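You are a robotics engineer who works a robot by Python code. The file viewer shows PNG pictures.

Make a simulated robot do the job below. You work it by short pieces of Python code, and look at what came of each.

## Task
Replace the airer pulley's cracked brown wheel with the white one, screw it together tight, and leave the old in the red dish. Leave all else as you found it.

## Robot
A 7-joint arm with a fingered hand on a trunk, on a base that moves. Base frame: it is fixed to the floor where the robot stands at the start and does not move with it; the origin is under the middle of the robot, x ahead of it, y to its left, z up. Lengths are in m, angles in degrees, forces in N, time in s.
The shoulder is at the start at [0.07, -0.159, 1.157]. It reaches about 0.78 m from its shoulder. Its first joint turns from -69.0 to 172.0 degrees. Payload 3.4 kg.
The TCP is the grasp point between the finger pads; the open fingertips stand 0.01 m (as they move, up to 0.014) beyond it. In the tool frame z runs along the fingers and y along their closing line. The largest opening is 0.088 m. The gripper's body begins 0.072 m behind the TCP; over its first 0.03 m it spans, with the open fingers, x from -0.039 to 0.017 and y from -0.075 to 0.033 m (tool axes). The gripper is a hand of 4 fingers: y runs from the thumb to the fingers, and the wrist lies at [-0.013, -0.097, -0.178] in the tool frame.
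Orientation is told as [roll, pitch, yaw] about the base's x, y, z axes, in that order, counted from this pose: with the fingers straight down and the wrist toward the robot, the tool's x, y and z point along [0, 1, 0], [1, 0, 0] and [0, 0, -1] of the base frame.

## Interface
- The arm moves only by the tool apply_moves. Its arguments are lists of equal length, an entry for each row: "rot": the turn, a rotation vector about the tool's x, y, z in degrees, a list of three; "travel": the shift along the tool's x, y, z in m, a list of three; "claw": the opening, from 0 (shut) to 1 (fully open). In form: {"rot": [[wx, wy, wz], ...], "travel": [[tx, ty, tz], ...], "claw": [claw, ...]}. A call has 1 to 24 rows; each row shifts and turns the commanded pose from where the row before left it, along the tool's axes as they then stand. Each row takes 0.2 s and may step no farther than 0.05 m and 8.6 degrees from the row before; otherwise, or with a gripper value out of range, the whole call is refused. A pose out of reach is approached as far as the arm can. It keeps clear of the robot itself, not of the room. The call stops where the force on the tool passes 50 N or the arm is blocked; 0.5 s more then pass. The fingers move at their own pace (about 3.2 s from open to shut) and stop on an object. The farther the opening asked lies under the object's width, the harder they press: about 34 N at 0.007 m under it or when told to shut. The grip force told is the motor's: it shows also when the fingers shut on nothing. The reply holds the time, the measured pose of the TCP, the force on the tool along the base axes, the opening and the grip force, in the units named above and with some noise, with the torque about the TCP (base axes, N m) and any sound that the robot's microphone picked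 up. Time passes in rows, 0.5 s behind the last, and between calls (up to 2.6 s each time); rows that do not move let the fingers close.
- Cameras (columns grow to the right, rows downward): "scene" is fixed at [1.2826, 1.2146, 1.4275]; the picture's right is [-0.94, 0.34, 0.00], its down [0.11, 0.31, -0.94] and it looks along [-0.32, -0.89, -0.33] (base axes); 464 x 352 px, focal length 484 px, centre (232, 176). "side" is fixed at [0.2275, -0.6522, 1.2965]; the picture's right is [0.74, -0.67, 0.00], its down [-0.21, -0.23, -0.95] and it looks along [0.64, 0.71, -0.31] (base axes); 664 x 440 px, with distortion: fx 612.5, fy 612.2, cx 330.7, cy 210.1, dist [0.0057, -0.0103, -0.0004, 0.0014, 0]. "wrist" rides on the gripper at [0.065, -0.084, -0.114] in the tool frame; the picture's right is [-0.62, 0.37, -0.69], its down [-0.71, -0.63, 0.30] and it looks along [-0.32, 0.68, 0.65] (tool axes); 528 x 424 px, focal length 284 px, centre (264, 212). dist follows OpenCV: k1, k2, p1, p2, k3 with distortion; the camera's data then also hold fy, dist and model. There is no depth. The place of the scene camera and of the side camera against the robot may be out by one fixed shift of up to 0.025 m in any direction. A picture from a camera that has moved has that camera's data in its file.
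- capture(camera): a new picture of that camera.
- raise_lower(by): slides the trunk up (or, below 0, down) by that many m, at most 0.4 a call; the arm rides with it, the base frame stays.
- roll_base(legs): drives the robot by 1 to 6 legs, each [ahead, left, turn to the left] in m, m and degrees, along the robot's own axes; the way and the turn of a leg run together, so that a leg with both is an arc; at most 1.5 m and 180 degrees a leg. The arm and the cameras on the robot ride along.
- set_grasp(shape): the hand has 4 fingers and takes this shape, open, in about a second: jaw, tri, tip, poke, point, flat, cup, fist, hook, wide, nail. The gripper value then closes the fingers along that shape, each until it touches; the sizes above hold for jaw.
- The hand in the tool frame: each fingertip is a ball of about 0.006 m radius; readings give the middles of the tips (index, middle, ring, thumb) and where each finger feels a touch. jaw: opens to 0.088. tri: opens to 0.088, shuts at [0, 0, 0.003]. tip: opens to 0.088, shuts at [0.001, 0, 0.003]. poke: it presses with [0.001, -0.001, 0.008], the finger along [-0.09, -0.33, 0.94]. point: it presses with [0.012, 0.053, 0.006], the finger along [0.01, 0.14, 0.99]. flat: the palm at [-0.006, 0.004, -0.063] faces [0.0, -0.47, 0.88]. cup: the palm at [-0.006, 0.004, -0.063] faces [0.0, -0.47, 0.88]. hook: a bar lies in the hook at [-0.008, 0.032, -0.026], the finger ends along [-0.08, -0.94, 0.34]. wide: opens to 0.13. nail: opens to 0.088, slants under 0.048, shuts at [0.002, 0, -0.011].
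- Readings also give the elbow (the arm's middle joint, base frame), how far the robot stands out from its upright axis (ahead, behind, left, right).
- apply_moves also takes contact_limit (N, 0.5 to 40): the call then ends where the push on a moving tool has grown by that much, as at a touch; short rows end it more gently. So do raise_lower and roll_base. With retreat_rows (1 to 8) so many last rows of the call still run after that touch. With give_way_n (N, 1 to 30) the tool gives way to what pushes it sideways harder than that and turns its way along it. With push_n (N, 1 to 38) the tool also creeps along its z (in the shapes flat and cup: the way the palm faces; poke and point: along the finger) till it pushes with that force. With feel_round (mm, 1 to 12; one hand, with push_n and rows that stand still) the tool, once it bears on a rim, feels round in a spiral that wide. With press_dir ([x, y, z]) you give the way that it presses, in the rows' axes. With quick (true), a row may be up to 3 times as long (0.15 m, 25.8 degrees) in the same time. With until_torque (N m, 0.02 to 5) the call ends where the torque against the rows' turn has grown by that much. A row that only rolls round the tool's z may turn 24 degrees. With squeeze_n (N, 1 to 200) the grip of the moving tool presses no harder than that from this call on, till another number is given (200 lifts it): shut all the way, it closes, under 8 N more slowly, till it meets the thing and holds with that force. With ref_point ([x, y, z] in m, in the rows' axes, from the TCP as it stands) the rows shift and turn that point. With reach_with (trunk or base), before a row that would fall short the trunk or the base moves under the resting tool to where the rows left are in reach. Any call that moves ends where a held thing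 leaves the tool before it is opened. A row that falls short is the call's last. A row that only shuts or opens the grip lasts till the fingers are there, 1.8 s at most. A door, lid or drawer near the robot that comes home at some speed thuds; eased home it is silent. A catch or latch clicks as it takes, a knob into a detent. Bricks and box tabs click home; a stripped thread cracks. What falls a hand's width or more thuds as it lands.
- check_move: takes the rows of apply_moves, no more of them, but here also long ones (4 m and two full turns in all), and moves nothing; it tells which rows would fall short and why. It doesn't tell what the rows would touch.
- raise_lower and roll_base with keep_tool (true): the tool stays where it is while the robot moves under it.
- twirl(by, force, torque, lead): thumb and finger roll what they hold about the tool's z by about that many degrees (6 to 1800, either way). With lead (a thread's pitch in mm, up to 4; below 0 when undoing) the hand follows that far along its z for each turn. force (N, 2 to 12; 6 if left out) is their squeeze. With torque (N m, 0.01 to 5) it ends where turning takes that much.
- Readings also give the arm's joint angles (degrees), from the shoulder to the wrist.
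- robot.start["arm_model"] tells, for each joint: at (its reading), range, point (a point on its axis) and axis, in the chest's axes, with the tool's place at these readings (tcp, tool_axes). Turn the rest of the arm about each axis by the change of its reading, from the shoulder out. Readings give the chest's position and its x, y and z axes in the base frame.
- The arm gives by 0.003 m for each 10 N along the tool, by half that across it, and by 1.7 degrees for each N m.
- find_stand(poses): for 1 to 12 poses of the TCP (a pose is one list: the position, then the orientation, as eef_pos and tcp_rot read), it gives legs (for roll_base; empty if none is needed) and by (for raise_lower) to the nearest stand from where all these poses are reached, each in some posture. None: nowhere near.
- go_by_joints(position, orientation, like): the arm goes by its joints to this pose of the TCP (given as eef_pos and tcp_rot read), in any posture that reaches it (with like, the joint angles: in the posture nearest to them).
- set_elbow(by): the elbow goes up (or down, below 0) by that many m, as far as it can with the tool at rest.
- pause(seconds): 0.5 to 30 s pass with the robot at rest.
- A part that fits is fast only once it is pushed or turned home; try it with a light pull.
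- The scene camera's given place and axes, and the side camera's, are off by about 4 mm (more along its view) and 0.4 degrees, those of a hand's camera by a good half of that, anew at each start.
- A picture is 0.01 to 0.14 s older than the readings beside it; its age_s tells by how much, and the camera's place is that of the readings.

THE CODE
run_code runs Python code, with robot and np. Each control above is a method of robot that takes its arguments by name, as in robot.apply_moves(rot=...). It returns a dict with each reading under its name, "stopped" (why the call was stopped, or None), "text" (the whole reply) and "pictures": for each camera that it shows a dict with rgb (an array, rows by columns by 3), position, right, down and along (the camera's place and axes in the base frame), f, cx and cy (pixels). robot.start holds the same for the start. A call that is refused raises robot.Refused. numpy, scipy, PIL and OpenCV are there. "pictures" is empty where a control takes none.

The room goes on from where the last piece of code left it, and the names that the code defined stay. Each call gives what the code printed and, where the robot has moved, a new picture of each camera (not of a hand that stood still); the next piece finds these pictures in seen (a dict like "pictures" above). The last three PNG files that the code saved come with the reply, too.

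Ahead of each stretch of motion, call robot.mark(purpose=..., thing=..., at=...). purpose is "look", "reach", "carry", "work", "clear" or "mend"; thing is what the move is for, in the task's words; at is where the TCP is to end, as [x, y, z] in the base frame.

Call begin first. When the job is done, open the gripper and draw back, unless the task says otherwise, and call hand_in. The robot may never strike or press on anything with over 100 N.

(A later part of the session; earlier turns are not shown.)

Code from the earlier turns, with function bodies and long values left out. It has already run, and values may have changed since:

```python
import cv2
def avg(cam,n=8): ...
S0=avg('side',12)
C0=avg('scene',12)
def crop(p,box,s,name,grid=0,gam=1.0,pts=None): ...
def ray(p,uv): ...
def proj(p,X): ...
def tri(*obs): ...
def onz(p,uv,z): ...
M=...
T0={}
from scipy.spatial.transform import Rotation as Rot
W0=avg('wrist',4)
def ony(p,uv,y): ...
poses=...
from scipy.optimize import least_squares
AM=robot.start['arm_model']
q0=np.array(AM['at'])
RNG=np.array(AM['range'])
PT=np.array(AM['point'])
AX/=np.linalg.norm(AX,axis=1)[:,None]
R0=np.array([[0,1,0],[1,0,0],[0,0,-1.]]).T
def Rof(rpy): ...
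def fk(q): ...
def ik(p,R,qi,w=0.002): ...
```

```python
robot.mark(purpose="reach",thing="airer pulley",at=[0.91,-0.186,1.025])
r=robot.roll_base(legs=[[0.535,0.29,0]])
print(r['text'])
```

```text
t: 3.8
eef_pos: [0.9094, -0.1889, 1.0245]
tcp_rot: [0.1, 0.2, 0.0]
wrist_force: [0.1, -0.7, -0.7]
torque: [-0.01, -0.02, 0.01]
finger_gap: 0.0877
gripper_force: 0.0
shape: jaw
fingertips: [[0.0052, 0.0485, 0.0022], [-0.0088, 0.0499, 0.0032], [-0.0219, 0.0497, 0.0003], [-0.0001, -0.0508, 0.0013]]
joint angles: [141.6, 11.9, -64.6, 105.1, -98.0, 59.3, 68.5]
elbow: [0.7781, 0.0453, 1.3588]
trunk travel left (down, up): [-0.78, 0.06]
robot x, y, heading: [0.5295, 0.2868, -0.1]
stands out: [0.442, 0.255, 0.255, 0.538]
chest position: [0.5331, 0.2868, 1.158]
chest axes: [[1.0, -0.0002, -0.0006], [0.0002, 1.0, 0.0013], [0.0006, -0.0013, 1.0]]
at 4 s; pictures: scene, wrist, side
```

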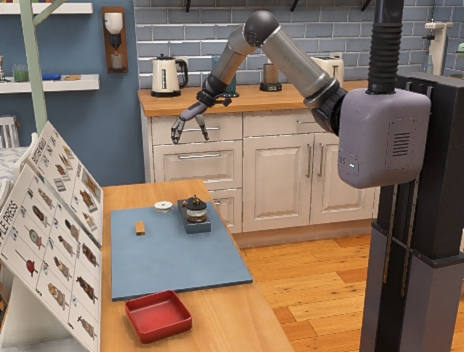

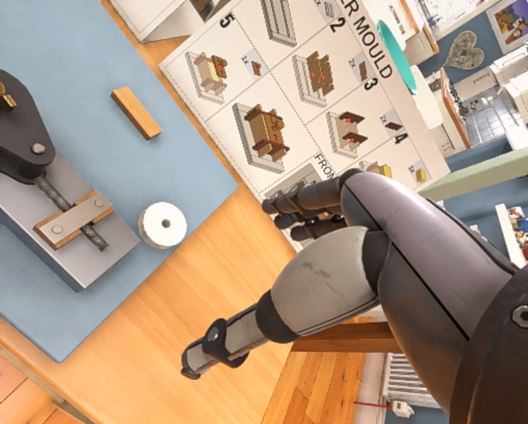

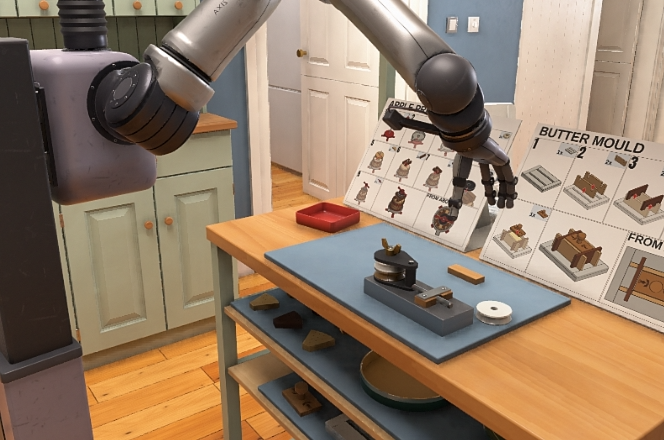

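```python
r1=r
S1=avg('side',8);C1=avg('scene',8);W1=avg('wrist',8)
def tips(r): return np.array(r['eef_pos'])+np.array(r['fingertips'])@Rof(r['tcp_rot']).T
print(robot.capture(camera='wrist')['text'])
print(tips(r1),proj(S1,tips(r1)),proj(C1,tips(r1)))
crop(S1,(435,150,525,230),12,'a.png',10,0.7,proj(S1,tips(r1)))
crop(C1,(162,105,222,150),18,'b.png',10,0.7,proj(C1,tips(r1)))
crop(W1,(0,50,260,380),4,'c.png',20,0.9,proj(W1,np.array(list(T0.values()))))
```

```text
taken
[[ 0.9579 -0.1837  1.0221]
 [ 0.9593 -0.1977  1.0211]
 [ 0.9591 -0.2108  1.024 ]
 [ 0.8586 -0.189   1.0234]] [[490.0756 210.8587]
 [498.9967 213.6158]
 [507.1608 213.8871]
 [450.2803 226.4957]] [[176.1418 145.7821]
 [174.6312 144.9763]
 [173.6615 142.996 ]
 [206.6969 142.0074]]
at 4 s; pictures: a.png, b.png, c.png
```

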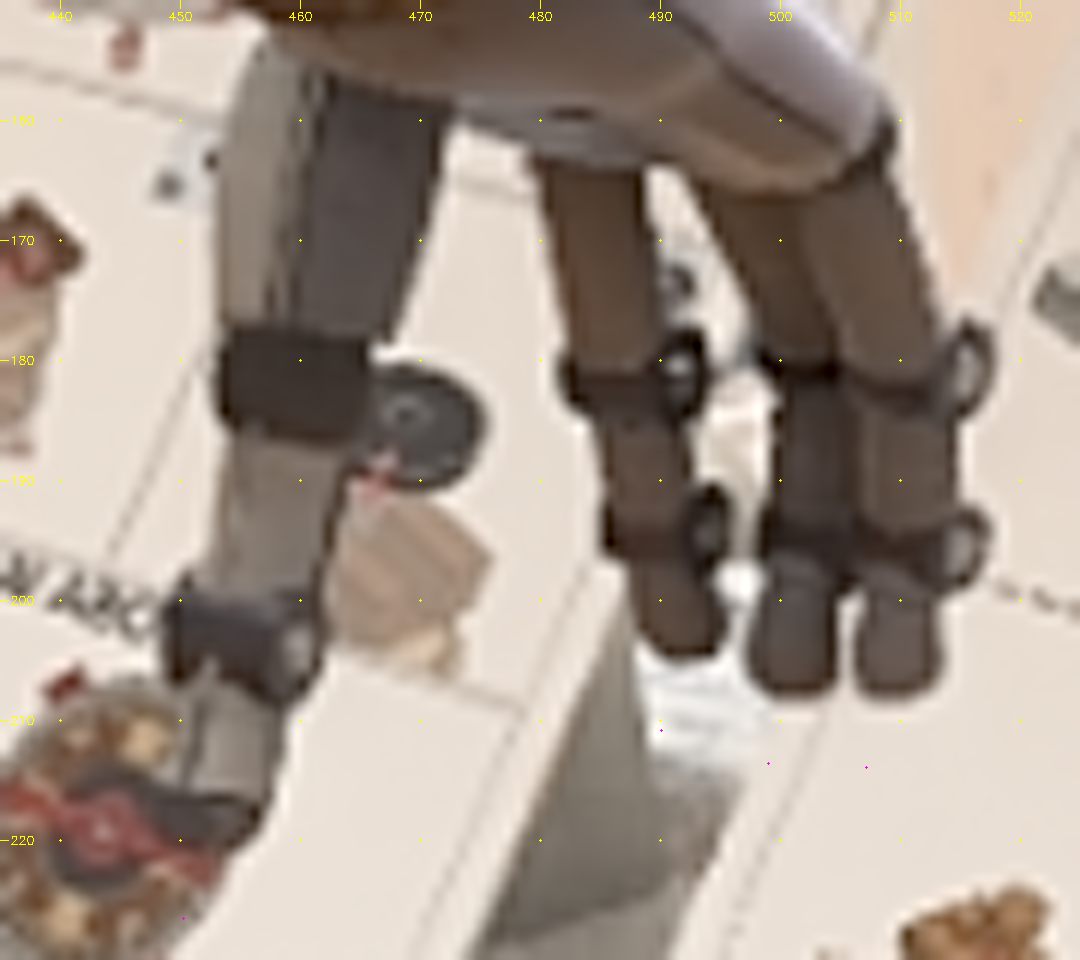

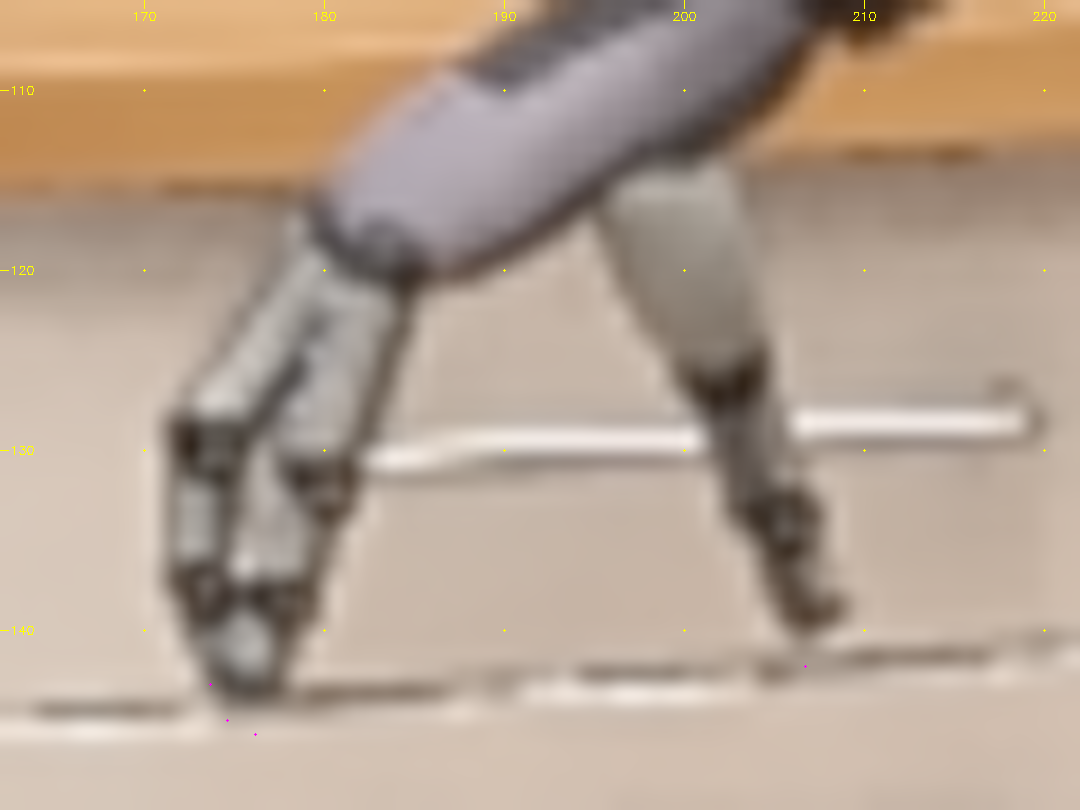

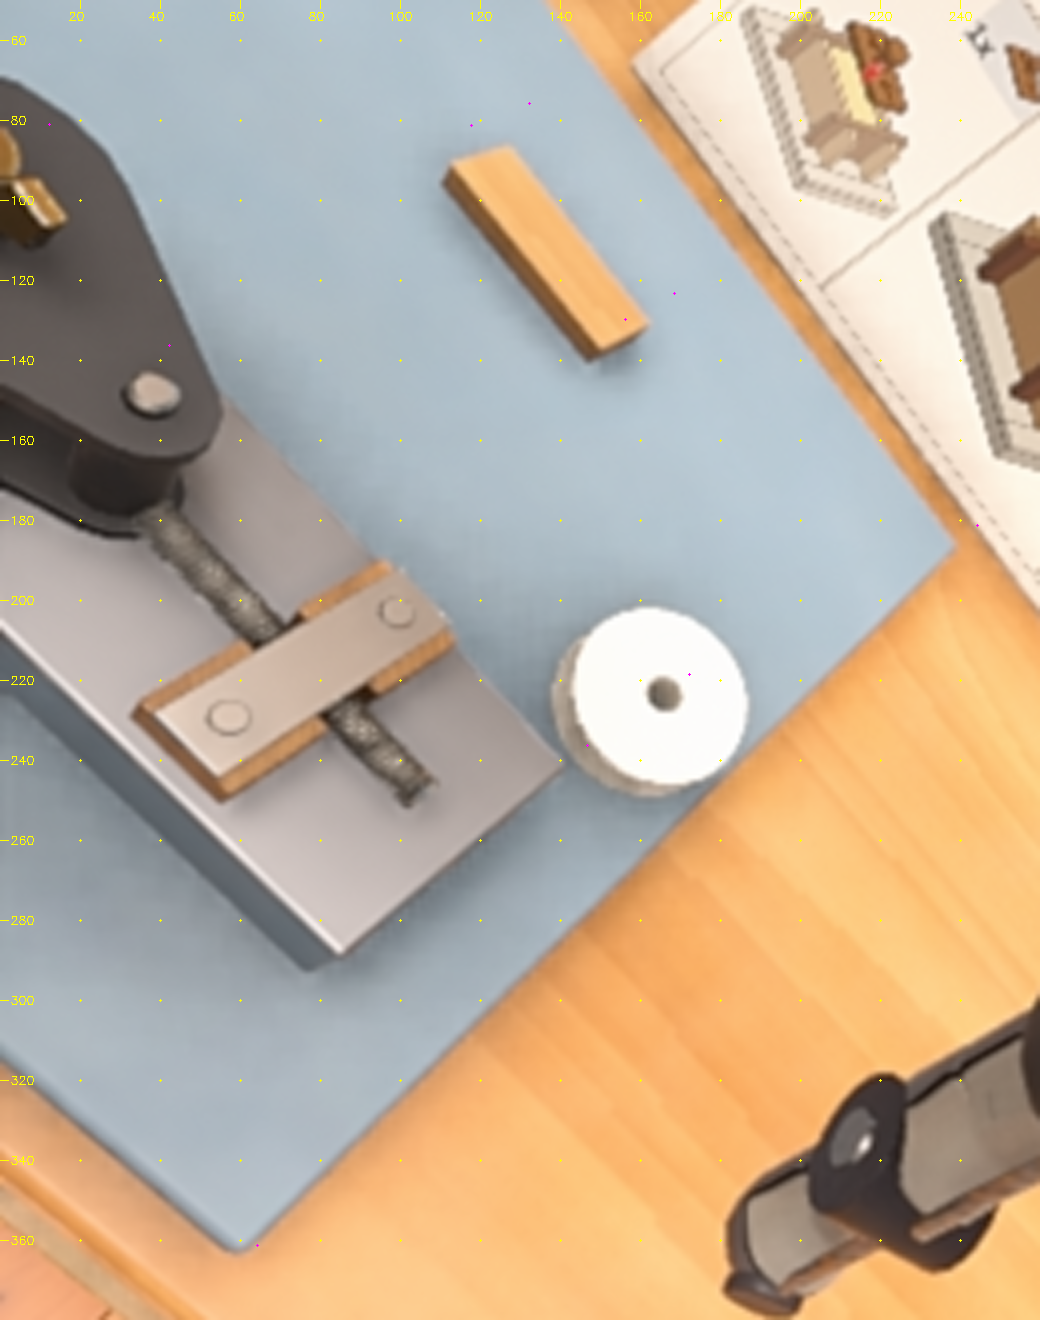

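```python
for p,n in [(S0,'side'),(S1,'side'),(C0,'scene'),(C1,'scene'),(W0,'wrist'),(W1,'wrist')]: p['cam']=n
def adj(p,c):
    A=np.array([p['right'],p['down'],p['along']]).T
    u,_,vt=np.linalg.svd(A);A=u@vt
    q=dict(p); q['position']=np.array(p['position'])+(A@c[:3] if p['cam']=='wrist' else c[:3])
    B=A@Rot.from_rotvec(c[3:6]).as_matrix(); q['right'],q['down'],q['along']=B.T
    return q
OBS=[]  # picture, point name or xyz, uv, sigma
for k,(a,b) in M.items():
    if 'dish' in k: continue
    sg=1.0 if ('wing' in k or 'nut' in k) else 0.5
    OBS+=[(S0,k,a,sg),(C0,k,b,sg)]
for k,uv in {'wheelhole':(166.1,223.4),'pin':(38.3,148),'blk-y+x top':(140.8,241.8),'mat-y+x':(238.7,186.3),'mat-y-x':(60,363),'bat+y-x':(112.7,90.5),'bat+y+x':(127.5,86.3),'bat-y+x':(162.5,131.3),'bat-y-x':(149.7,137.5)}.items(): OBS.append((W1,k,uv,0.6))
tp=tips(r1)
for i,uv in enumerate([(491.8,201.0),(501.2,204.2),(509.7,204.5),(453.3,217.2)]): OBS.append((S1,tp[i],uv,0.8))
OBS+=[(C1,tp[0],(175.8,141.7),0.6),(C1,tp[3],(206.7,138.2),0.6)]
print(proj(W1,tp))
for i,uv in enumerate([(269.5,206.7),(281.7,221.8),(298,233.5)]): OBS.append((W1,tp[i],uv,1.2))
PTS=dict(T0)
def ba(verbose=True):
    global CAL
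    names=sorted({o[1] for o in OBS if isinstance(o[1],str)})
    for n in names:
        if n not in PTS: PTS[n]=tri(*[(o[0],o[2]) for o in OBS if isinstance(o[1],str) and o[1]==n])[0]
    def un(x):
        return {'side':x[3:9]+np.r_[x[:3],0,0,0],'scene':x[9:15]+np.r_[x[:3],0,0,0],'wrist':x[15:21]},dict(zip(names,x[21:].reshape(-1,3)))
    def f(x):
        c,pt=un(x);cache={};res=[]
        for p,k,uv,sg in OBS:
            if id(p) not in cache: cache[id(p)]=adj(p,c[p['cam']])
            res.append((proj(cache[id(p)],pt[k] if isinstance(k,str) else k)[0]-uv)/sg)
        pr=np.r_[[.015]*3,[.003]*3,[.005]*3,[.003]*3,[.005]*3,[.002]*3,[.003]*3]
        return np.r_[np.concatenate(res),x[:21]/pr]
    s=least_squares(f,np.r_[np.zeros(21),np.concatenate([PTS[n] for n in names])],x_scale=0.001)
    CAL,pt=un(s.x);PTS.update(pt)
    if verbose:
        print('rms',np.sqrt(np.mean(s.fun**2)),CAL)
        for n in names: print(n,pt[n])
        for i,o in enumerate(OBS):
            if np.abs(s.fun[2*i:2*i+2]).max()>2: print('big',o[0]['cam'],o[1],s.fun[2*i:2*i+2]*o[3])
ba()
def cal(p): return adj(p,CAL[p['cam']])
_avg=avg
def avg(cam,n=6):
    p=_avg(cam,n);p['cam']=cam;return p
```

```text
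[[271.8404 204.7559]
 [284.1728 218.9678]
 [298.6692 231.4979]
 [198.332  358.673 ]]
rms 0.3447229328232494 {'side': array([-0.0049,  0.0003, -0.0092, -0.0041,  0.0006,  0.0011]), 'scene': array([-0.0047, -0.0004, -0.0104, -0.0015, -0.0031,  0.0001]), 'wrist': array([ 0.001 , -0.0014, -0.0017,  0.001 ,  0.    ,  0.002 ])}
bat+y+x [ 1.1199 -0.0139  0.8231]
bat+y-x [ 1.0967 -0.0113  0.8224]
bat-y+x [ 1.112  -0.0833  0.823 ]
bat-y-x [ 1.088  -0.0807  0.8231]
blk+y-x bot [0.9183 0.0316 0.8125]
blk+y-x top [0.9166 0.0302 0.8412]
blk-y+x top [ 0.966  -0.162   0.8398]
mat+y+x [1.2187 0.2703 0.8108]
mat+y-x [0.8996 0.3011 0.8096]
mat-y+x [ 1.1675 -0.2206  0.8088]
mat-y-x [ 0.8476 -0.1875  0.8091]
nutbase [ 0.9489 -0.0007  0.8878]
pin [ 0.9441 -0.0497  0.8903]
wheelhole [ 1.01   -0.1705  0.8278]
wingfar(+y) [0.9508 0.0186 0.909 ]
wingnear(-y) [ 0.9483 -0.0174  0.9094]
at 4 s; pictures: none, as the robot has not moved
```

```python
LOG=[]
def keep(r,show=True):
    global cur
    cur=r; LOG.append({k:v for k,v in r.items() if k!='pictures'})
    if show:
        skip=('elbow','trunk travel','stands out','chest axes','shape')
        print(' | '.join(l for l in r['text'].split('\n') if not l.startswith(skip)))
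    return r
cur=r1
def pose(r=None):
    r=r or cur; return np.array(r['eef_pos']),Rof(r['tcp_rot'])
def rows_from(ps,Rs,p,R):
    rot=[];tr=[]
    for a,B in zip(ps,Rs):
        tr.append((R.T@(a-p)).tolist()); rot.append(np.degrees(Rot.from_matrix(R.T@B).as_rotvec()).tolist()); p,R=a,B
    return rot,tr
CLAW=1.0
def plan(way,rpy=None,step=0.03,astep=7.0,blend=0.02,turn=(0,1),start=None):
    p,R=start or pose(); pts=[p]+[np.array(w,float) for w in way]
    dense=[pts[0]]
    for i in range(1,len(pts)-1):
        a,b,c=pts[i-1:i+2]; d=min(blend,np.linalg.norm(b-a)/2,np.linalg.norm(c-b)/2)
        u=b+(a-b)/np.linalg.norm(a-b)*d; v=b+(c-b)/np.linalg.norm(c-b)*d
        dense+=[(1-t)**2*u+2*t*(1-t)*b+t*t*v for t in np.linspace(0,1,12)]
    dense.append(pts[-1]);dense=np.array(dense)
    s=np.r_[0,np.cumsum(np.linalg.norm(np.diff(dense,axis=0),axis=1))];L=s[-1]
    w=np.zeros(3) if rpy is None else Rot.from_matrix(Rof(rpy)@R.T).as_rotvec()
    for n in range(1,100):
        t=np.arange(0,n+1)/n; e=0.35*t+0.65*(3*t*t-2*t**3)
        g=np.clip((e-turn[0])/(turn[1]-turn[0]),0,1)
        if np.diff(e).max()*L<=step and np.diff(g).max()*np.degrees(np.linalg.norm(w))<=astep: break
    ps=np.array([np.interp(e[1:]*L,s,dense[:,k]) for k in range(3)]).T
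    Rs=[Rot.from_rotvec(w*x).as_matrix()@R for x in g[1:]]
    return rows_from(ps,Rs,p,R)
def go(way,rpy=None,claw=None,step=0.03,astep=7.0,blend=0.02,turn=(0,1),claw_from=0,show=True,start=None,**kw):
    global CLAW
    rot,tr=plan(way,rpy,step,astep,blend,turn,start)
    n=len(rot); c=[CLAW if (claw is None or i<claw_from*n) else claw for i in range(n)]
    for i in range(0,n,24):
        r=keep(robot.apply_moves(rot=rot[i:i+24],travel=tr[i:i+24],claw=c[i:i+24],**kw),show)
        CLAW=c[:i+24][-1]
        if r['stopped']: break
    return r
robot.mark(purpose="reach",thing="wing nut",at=[0.949,-0.0005,0.94])
keep(robot.set_grasp(shape='tri'))
rot,tr=plan([[0.949,-0.0005,0.99],[0.949,-0.0005,0.94]],[0,0,-5],blend=0.04)
print(robot.check_move(rot=rot,travel=tr,claw=[1]*len(rot))['text'])
go([[0.949,-0.0005,0.99],[0.949,-0.0005,0.94]],[0,0,-5],claw=0.45,blend=0.04)
```

```text
t: 4.7 | eef_pos: [0.9091, -0.1892, 1.0245] | tcp_rot: [0.1, 0.1, 0.0] | wrist_force: [-0.3, -0.2, 0.2] | torque: [0.02, 0.0, -0.01] | finger_gap: 0.0864 | gripper_force: 0.0 | fingertips: [[0.0065, 0.0495, 0.0015], [-0.0068, 0.0496, 0.0027], [-0.0216, -0.0054, -0.044], [-0.0001, -0.0508, 0.0013]] | joint angles: [141.6, 11.9, -64.6, 105.0, -98.0, 59.3, 68.5] | robot x, y, heading: [0.5295, 0.2869, -0.1] | chest position: [0.5328, 0.2866, 1.158]
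every row is in reach
fingertips at the last pose, as now bent (base frame): [[0.998, 0.004, 0.939], [0.998, -0.01, 0.938], [0.941, -0.019, 0.985], [0.899, 0.005, 0.94]]
t: 8.1 | eef_pos: [0.948, 0.0016, 0.9407] | tcp_rot: [-0.1, -0.1, -4.8] | wrist_force: [-0.3, -0.2, 0.0] | torque: [0.01, 0.01, 0.01] | finger_gap: 0.0401 | gripper_force: 0.0 | fingertips: [[0.0069, 0.0261, 0.0026], [-0.0065, 0.0252, 0.0025], [-0.0207, -0.0065, -0.0463], [0.0004, -0.027, 0.0024]] | joint angles: [140.5, -9.7, -34.6, 132.1, -56.2, 40.7, 52.4] | joints allow a turn about the tool's z of: [20.0, -210.0] | robot x, y, heading: [0.5295, 0.2869, -0.1] | chest position: [0.5329, 0.2873, 1.1582]
at 8 s; pictures: scene, wrist, side
```

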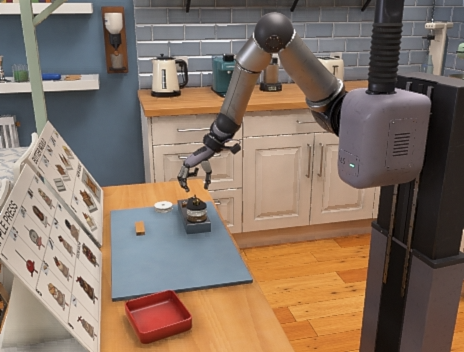

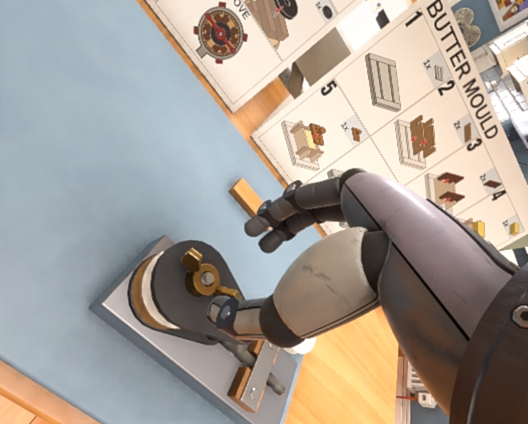

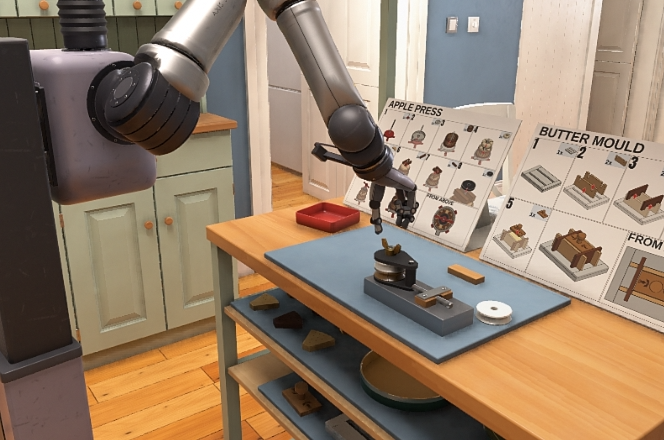

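```python
r2=cur
S2=avg('side',8);C2=avg('scene',8);W2=avg('wrist',8)
print(W2['position'],pose()[1].T@(W2['position']-pose()[0]), pose(r1)[1].T@(W1['position']-pose(r1)[0]))
X=np.r_[tips(r2),np.array(list(PTS.values()))]
crop(W2,(120,200,300,360),7,'a.png',10,0.7,proj(cal(W2),X))
crop(S2,(360,195,430,275),14,'b.png',10,0.7,proj(cal(S2),X))
crop(C2,(170,160,222,212),18,'c.png',10,0.7,proj(cal(C2),X))
```

```text
[0.8733 0.0734 1.0544] [ 0.0651 -0.0802 -0.114 ] [ 0.0653 -0.0835 -0.1139]
at 8 s; pictures: a.png, b.png, c.png
```

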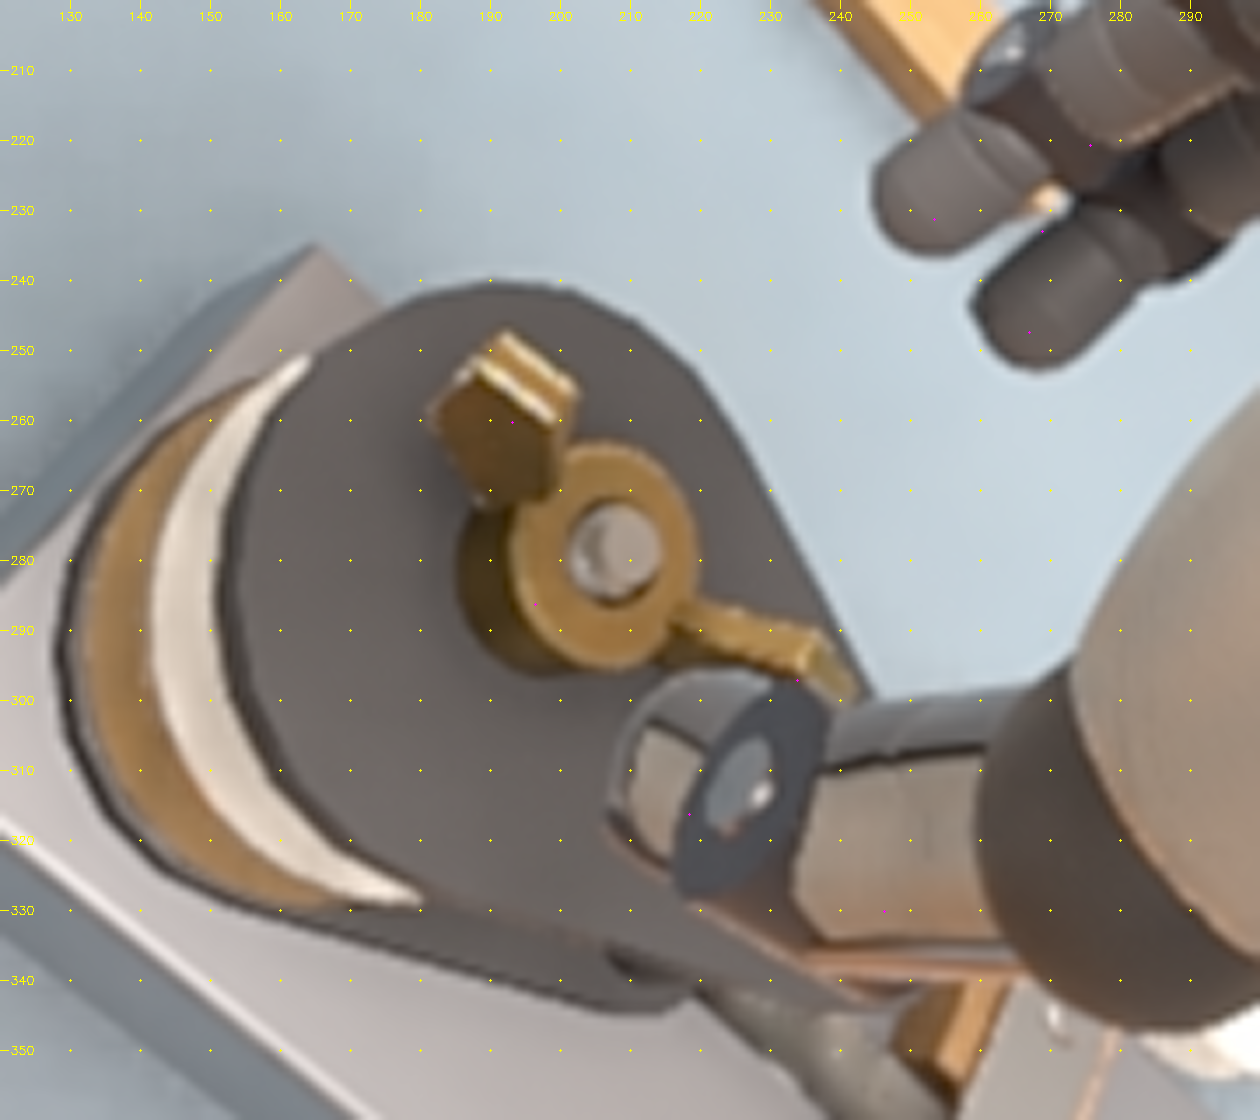

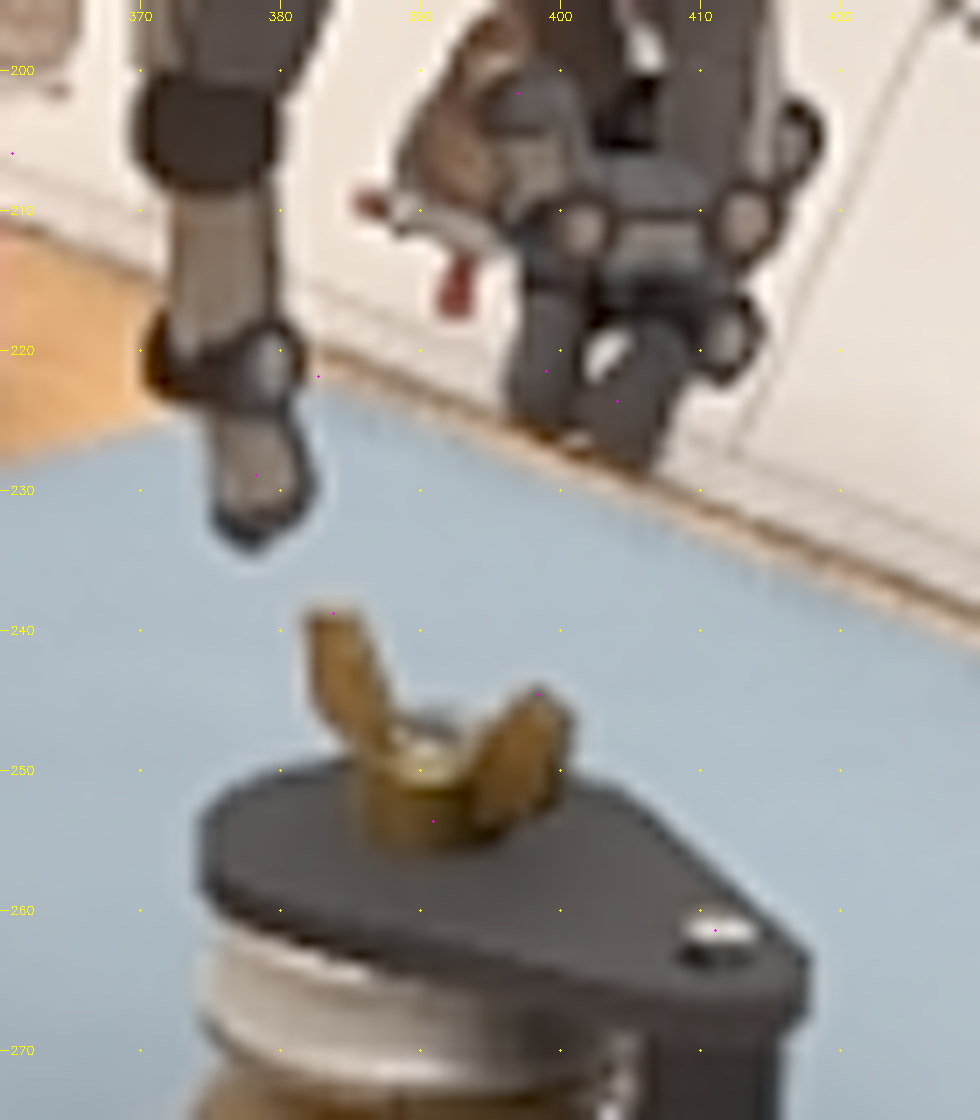

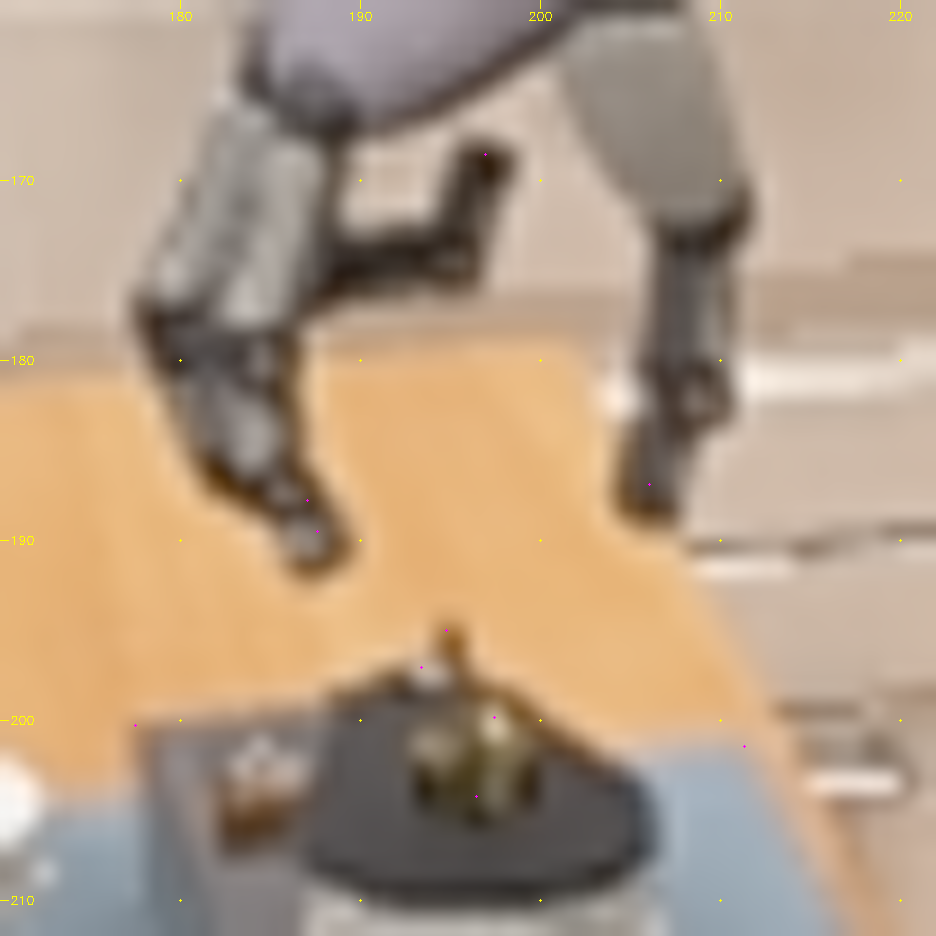

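```python
def camA(p):
    A=np.array([p['right'],p['down'],p['along']]).T;u,_,vt=np.linalg.svd(A);return u@vt
ps,Rs=pose(robot.start);w=robot.start['pictures']['wrist']
print(Rs.T@(w['position']-ps),Rs.T@camA(w))
w=r2['pictures']['wrist'];ps,Rs=pose(r2)
print(w['position'],Rs.T@(w['position']-ps),Rs.T@camA(w))
for i in range(4): print(robot.capture(camera='wrist')['pictures']['wrist']['position'])
r=keep(robot.pause(seconds=0.5))
w=avg('wrist',4);ps,Rs=pose(r)
print(w['position'],Rs.T@(w['position']-ps),Rs.T@camA(w))
```

```text
[ 0.065  -0.0866 -0.1115] [[-0.6209 -0.7135 -0.3246]
 [ 0.3668 -0.6304  0.6841]
 [-0.6928  0.3057  0.6531]]
Traceback (most recent call last):
  File "code12", line 6, in <module>
    w=r2['pictures']['wrist'];ps,Rs=pose(r2)
      ~~~~~~~~~~~~~~^^^^^^^^^
KeyError: 'wrist'
at 8 s; pictures: none, as the robot has not moved
```

```python
for i in range(4): print(robot.capture(camera='wrist')['pictures']['wrist']['position'])
r=keep(robot.pause(seconds=0.5))
w=avg('wrist',4);ps,Rs=pose(r)
print(w['position'],Rs.T@(w['position']-ps),Rs.T@camA(w))
print(pose(r1)[1].T@camA(W1))
```

```text
[0.8733 0.0734 1.0544]
[0.8733 0.0734 1.0544]
[0.8733 0.0734 1.0544]
[0.8733 0.0734 1.0544]
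t: 8.6 | eef_pos: [0.9481, 0.0016, 0.9407] | tcp_rot: [-0.1, -0.1, -4.8] | wrist_force: [0.7, -0.3, -1.0] | mean force: [-0.1, -0.02, 0.19] | torque: [0.01, 0.01, -0.03] | finger_gap: 0.0401 | gripper_force: 0.1 | fingertips: [[0.0069, 0.0261, 0.0026], [-0.0065, 0.0252, 0.0025], [-0.0207, -0.0065, -0.0463], [0.0004, -0.027, 0.0024]] | joint angles: [140.6, -9.7, -34.6, 132.1, -56.2, 40.7, 52.4] | robot x, y, heading: [0.5295, 0.2869, -0.1] | chest position: [0.533, 0.2872, 1.1582]
[0.8733 0.0734 1.0545] [ 0.0651 -0.0803 -0.1141] [[-0.6201 -0.7146 -0.3238]
 [ 0.3699 -0.6302  0.6826]
 [-0.6919  0.3035  0.6551]]
[[-0.6193 -0.7148 -0.3248]
 [ 0.3672 -0.6294  0.6849]
 [-0.694   0.3048  0.6523]]
at 9 s; pictures: scene, wrist, side
```

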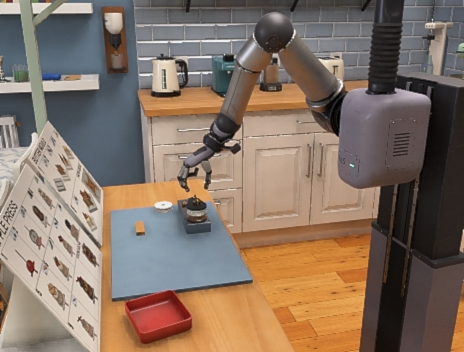

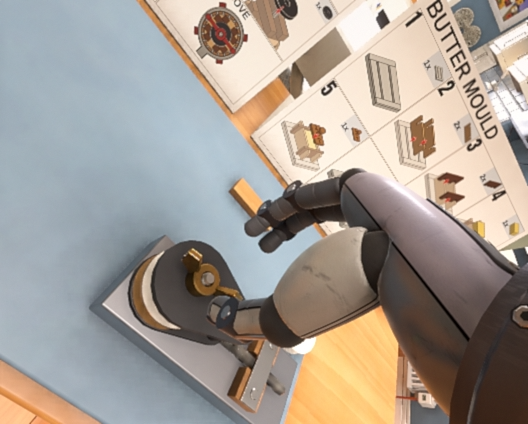

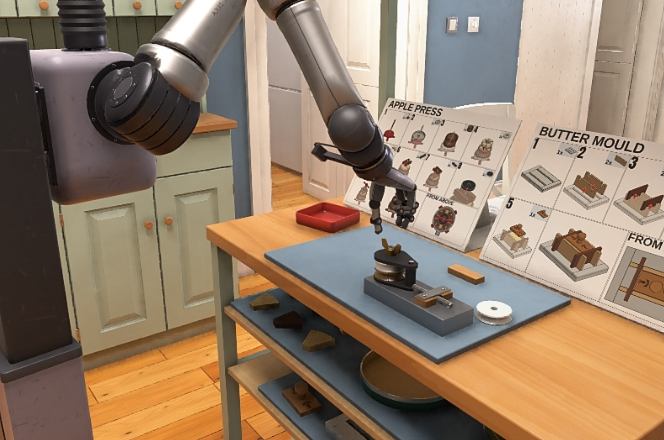

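```python
MP=np.array([0.065,-0.084,-0.114]); MA=pose(r1)[1].T@camA(W1)
def fixw(p,r):
    ps,Rs=pose(r); p['rawpos']=p.get('rawpos',p['position']); p['position']=ps+Rs@MP; p['right'],p['down'],p['along']=(Rs@MA).T; p['r']=r; return p
fixw(W1,r1);fixw(W2,r2)
def snap(n=6):
    w=fixw(avg('wrist',n),cur)
    print('cam off',w['rawpos']-w['position'])
    return avg('side',n),avg('scene',n),w
tp=tips(r2)
OBS+=[(W2,tp[0],(253.6,227.4),0.8),(W2,tp[1],(267.9,243.6),0.8),(S2,tp[3],(378.4,229.3),0.7),(S2,tp[0],(399.3,222.4),0.8),(C2,tp[0],(187.3,189.8),0.5),(C2,tp[3],(206,187),0.5),
 (W2,'hubtop',(206.2,279.2),0.5),(S0,'hubtop',(390.8,249.3),0.5),(C0,'hubtop',(196.4,201.8),0.7),
 (W2,'nutbase',(197.8,281.2),0.8),(W2,'blk+y+x top',(165.3,234.8),0.6),(C0,'blk+y+x top',(186.7,224.2),0.5)]
ba()
def circ(c,rad,n=48): 
    a=np.linspace(0,2*np.pi,n,endpoint=False); return np.c_[c[0]+rad*np.cos(a),c[1]+rad*np.sin(a),np.full(n,c[2])]
h=PTS['hubtop']
X=np.r_[tips(r2),circ(h,0.009),circ(h-[0,0,0.008],0.009),circ(h-[0,0,0.008],0.029),circ([h[0],h[1],0.8405],0.029)]
crop(W2,(120,200,300,360),7,'a.png',0,0.7,proj(cal(W2),X))
crop(S2,(360,215,430,295),14,'b.png',0,0.7,proj(cal(S2),X))
```

```text
rms 0.38235923630394447 {'side': array([-0.0047, -0.0001, -0.01  , -0.0025,  0.0002,  0.0024]), 'scene': array([-0.0048, -0.0019, -0.0106, -0.0013, -0.0027,  0.0003]), 'wrist': array([ 0.0012, -0.0015, -0.002 ,  0.0016, -0.    ,  0.0028])}
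bat+y+x [ 1.1194 -0.0139  0.8239]
bat+y-x [ 1.0962 -0.0114  0.8233]
bat-y+x [ 1.1115 -0.0834  0.8238]
bat-y-x [ 1.0876 -0.0807  0.8239]
blk+y+x top [0.9847 0.0259 0.8441]
blk+y-x bot [0.9182 0.0317 0.8133]
blk+y-x top [0.9166 0.0303 0.8421]
blk-y+x top [ 0.9656 -0.162   0.8404]
hubtop [ 0.9495 -0.0004  0.8969]
mat+y+x [1.2184 0.2705 0.8121]
mat+y-x [0.8999 0.3016 0.8109]
mat-y+x [ 1.1668 -0.2206  0.8095]
mat-y-x [ 0.8472 -0.1874  0.8097]
nutbase [0.9492 0.0002 0.8883]
pin [ 0.9437 -0.0498  0.891 ]
wheelhole [ 1.0095 -0.1705  0.8285]
wingfar(+y) [0.9507 0.0186 0.9097]
wingnear(-y) [ 0.9482 -0.0174  0.9101]
at 9 s; pictures: a.png, b.png
```

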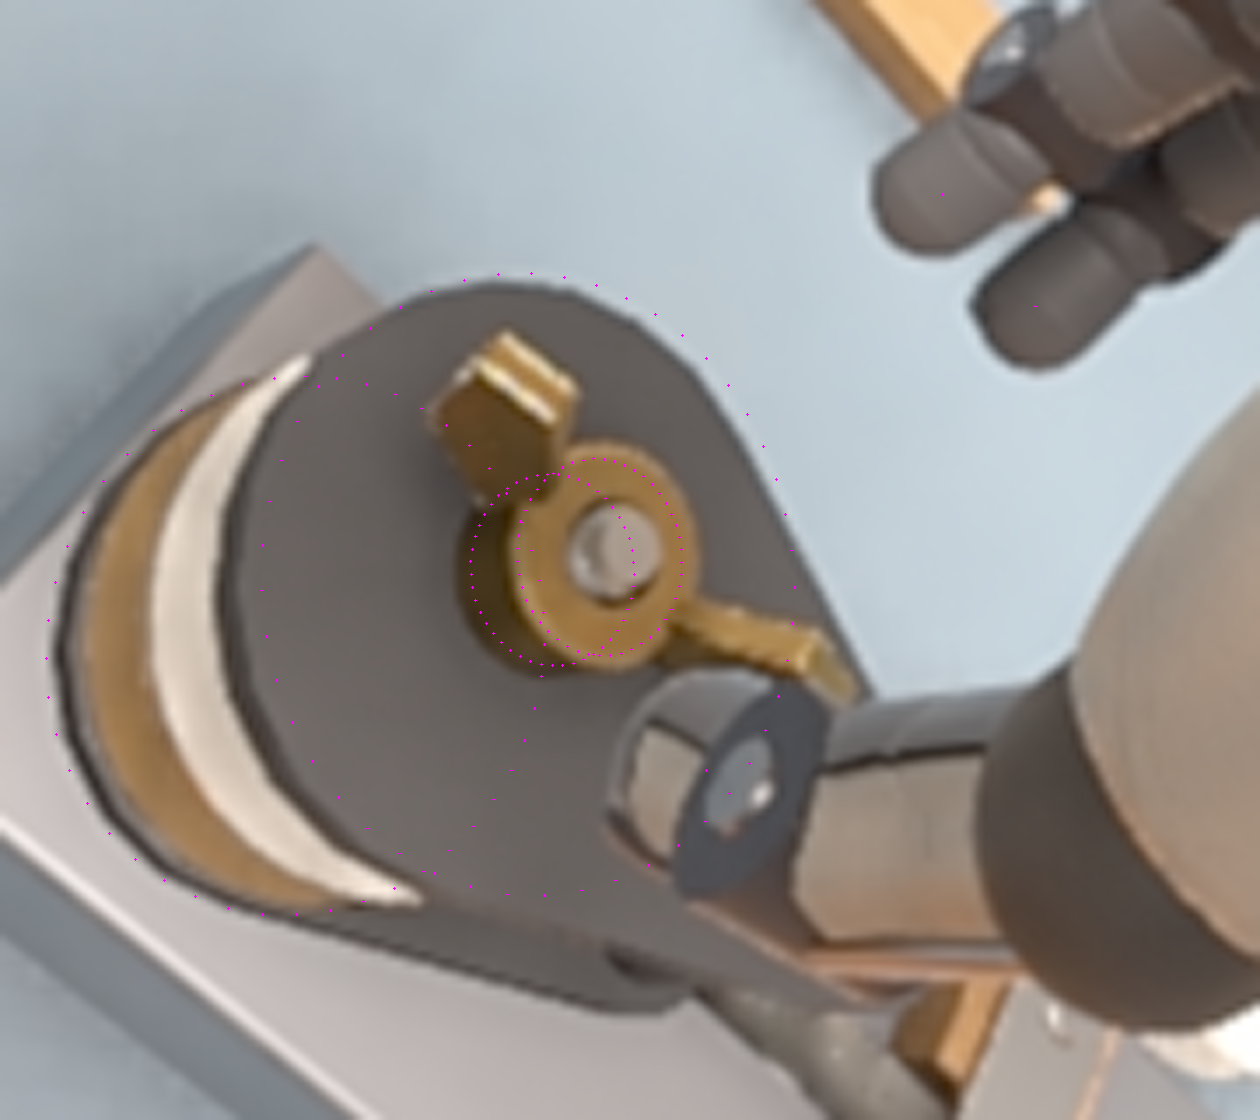

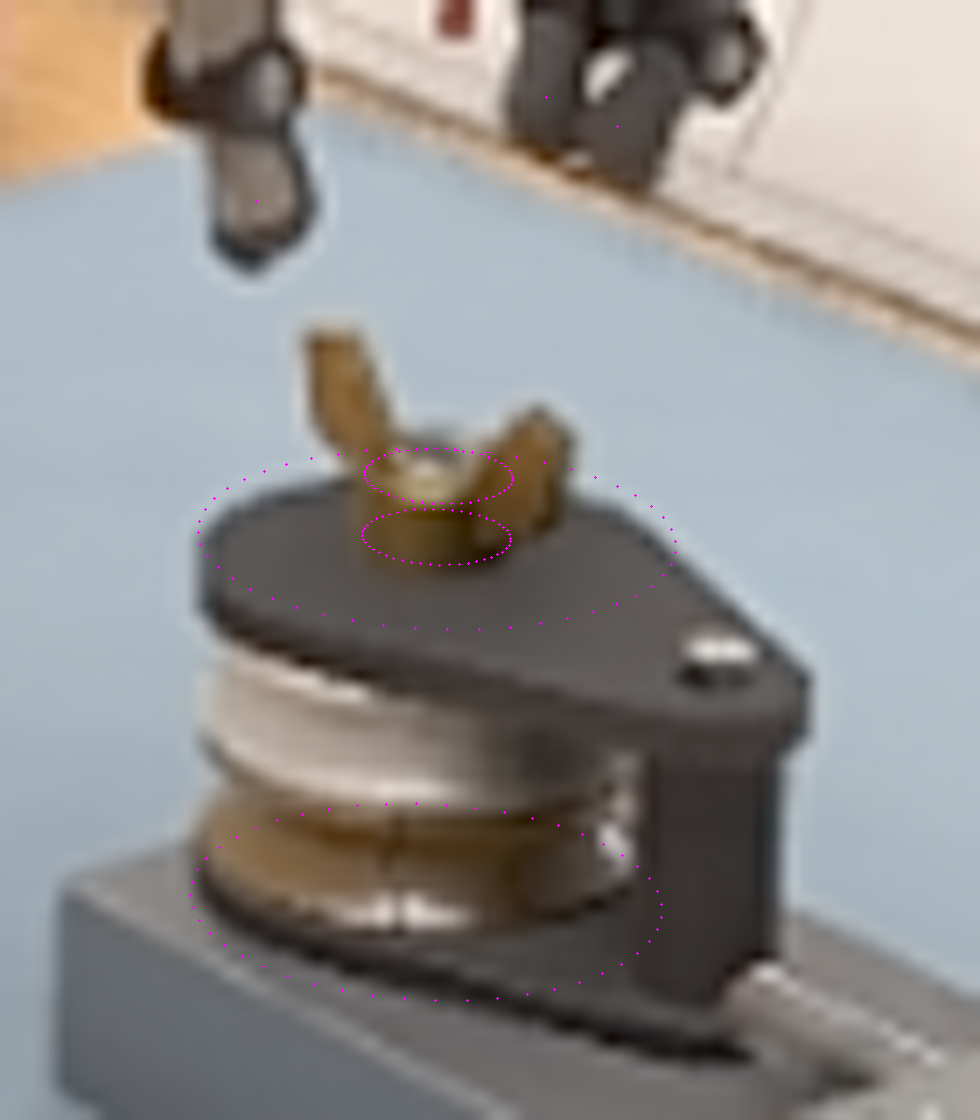

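```python
a=onz(cal(W2),(195.3,254),0.9105);b=onz(cal(W2),(238.5,295),0.9105);print(a,b,np.degrees(np.arctan2(-(a-b)[0],(a-b)[1])))
AXL=np.array([0.9495,-0.0005])
robot.mark(purpose="reach",thing="wing nut",at=[0.9495,-0.0005,0.896])
go([[0.9500,-0.0007,0.92],[0.9500,-0.0007,0.903]],[0,0,-5],claw=0.36,step=0.012)
go([[0.9500,-0.0007,0.8935]],[0,0,-5],step=0.001,contact_limit=2.5)
```

```text
[0.9513 0.0199 0.9105] [ 0.948  -0.0196  0.9105] -4.649580152234535
t: 10.0 | eef_pos: [0.9516, -0.0006, 0.903] | tcp_rot: [0.0, 0.0, -5.4] | wrist_force: [0.1, -0.8, 0.3] | torque: [0.0, -0.01, -0.02] | finger_gap: 0.0303 | gripper_force: 0.1 | fingertips: [[0.0064, 0.021, 0.0032], [-0.0067, 0.0224, 0.0038], [-0.0207, -0.0065, -0.0463], [-0.0007, -0.0219, 0.004]] | joint angles: [132.5, -8.1, -33.5, 129.7, -47.9, 43.8, 47.1] | joints allow a turn about the tool's z of: [30.0, -220.0] | robot x, y, heading: [0.5295, 0.2869, -0.1] | chest position: [0.5331, 0.2872, 1.1582]
t: 12.8 | eef_pos: [0.9511, -0.0003, 0.8972] | tcp_rot: [0.0, 0.1, -4.7] | wrist_force: [1.4, 0.6, 0.3] | torque: [-0.03, 0.02, 0.0] | finger_gap: 0.0304 | gripper_force: 0.1 | fingertips: [[0.0074, 0.0217, 0.0035], [-0.0074, 0.0215, 0.0025], [-0.0207, -0.0065, -0.0463], [-0.0007, -0.0219, 0.004]] | joint angles: [131.1, -7.7, -33.5, 129.5, -47.0, 44.8, 45.8] | joints allow a turn about the tool's z of: [30.0, -220.0] | robot x, y, heading: [0.5295, 0.2869, -0.1] | chest position: [0.533, 0.2872, 1.1581] | stopped in row 12: the force on the tool changed by as much as was asked; the commanded pose now lies on the row's line, as far along as the tool got
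at 13 s; pictures: scene, wrist, side
```

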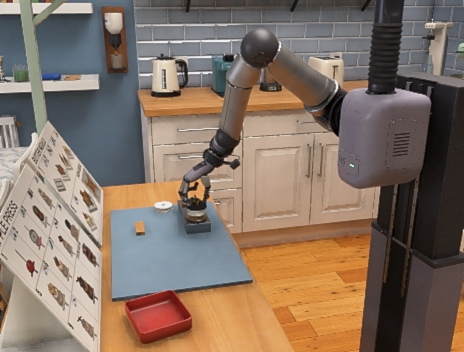

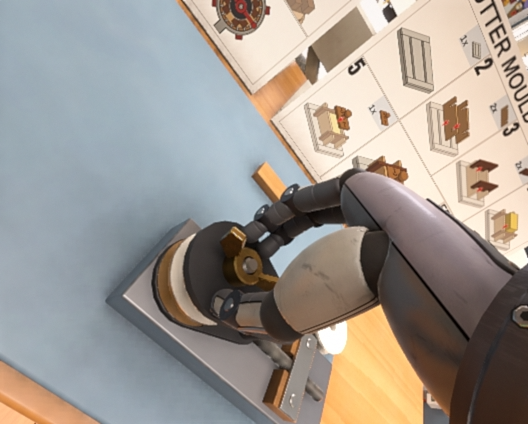

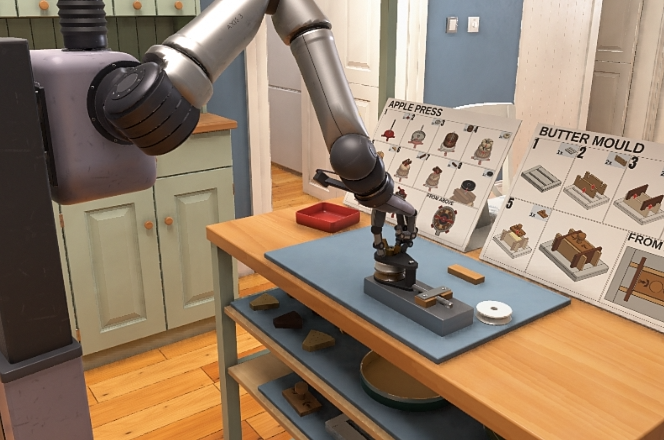

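```python
r3=cur;S3,C3,W3=snap()
h=PTS['hubtop']
X=np.r_[tips(r3),circ(h,0.0102),circ(h,0.004)]
crop(W3,(190,200,320,340),7,'a.png',10,0.6,proj(cal(W3),X))
def grip(c,d=(0,0,0),n=3,show=True,**kw):
    global CLAW
    R=pose()[1];CLAW=c
    tr=([(R.T@np.array(d,float)).tolist()] if np.any(d) else [])+[[0,0,0]]*n
    return keep(robot.apply_moves(rot=[[0,0,0]]*len(tr),travel=tr,claw=[c]*len(tr),**kw),show)
robot.mark(purpose="work",thing="wing nut",at=[0.949,-0.0005,0.898])
grip(0.0,(-0.002,0,0.0008),n=6,squeeze_n=20)
r4=cur;S4,C4,W4=snap()
X=np.r_[tips(r4),circ(h,0.0102),circ(h,0.004)]
crop(W4,(190,200,320,340),7,'b.png',10,0.6,proj(cal(W4),X))
crop(S4,(360,215,430,295),12,'c.png',0,0.6,proj(cal(S4),tips(r4)))
```

```text
cam off [-0.0013 -0.0003 -0.0003]
t: 14.8 | eef_pos: [0.9481, -0.002, 0.897] | tcp_rot: [0.0, 0.0, -4.7] | wrist_force: [1.9, -0.5, 0.2] | mean force: [1.15, -0.03, 0.08] | torque: [0.03, 0.0, 0.0] | finger_gap: 0.0113 | gripper_force: 13.7 | fingertips: [[0.0082, 0.0116, 0.0026], [-0.0064, 0.0113, 0.0031], [-0.0205, -0.0066, -0.0512], [-0.0003, -0.0122, 0.0019]] | touch: [[0.0079, 0.0089, 0.0032], [-0.0062, 0.0083, 0.0027], -, [0.0015, -0.008, 0.002]] | joint angles: [131.2, -7.6, -33.7, 129.9, -47.0, 45.2, 45.4] | joints allow a turn about the tool's z of: [30.0, -220.0] | robot x, y, heading: [0.5296, 0.2869, -0.1] | chest position: [0.5336, 0.287, 1.1582]
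cam off [ 0.0007  0.0004 -0.001 ]
at 15 s; pictures: scene, wrist, side, a.png, b.png, c.png
```

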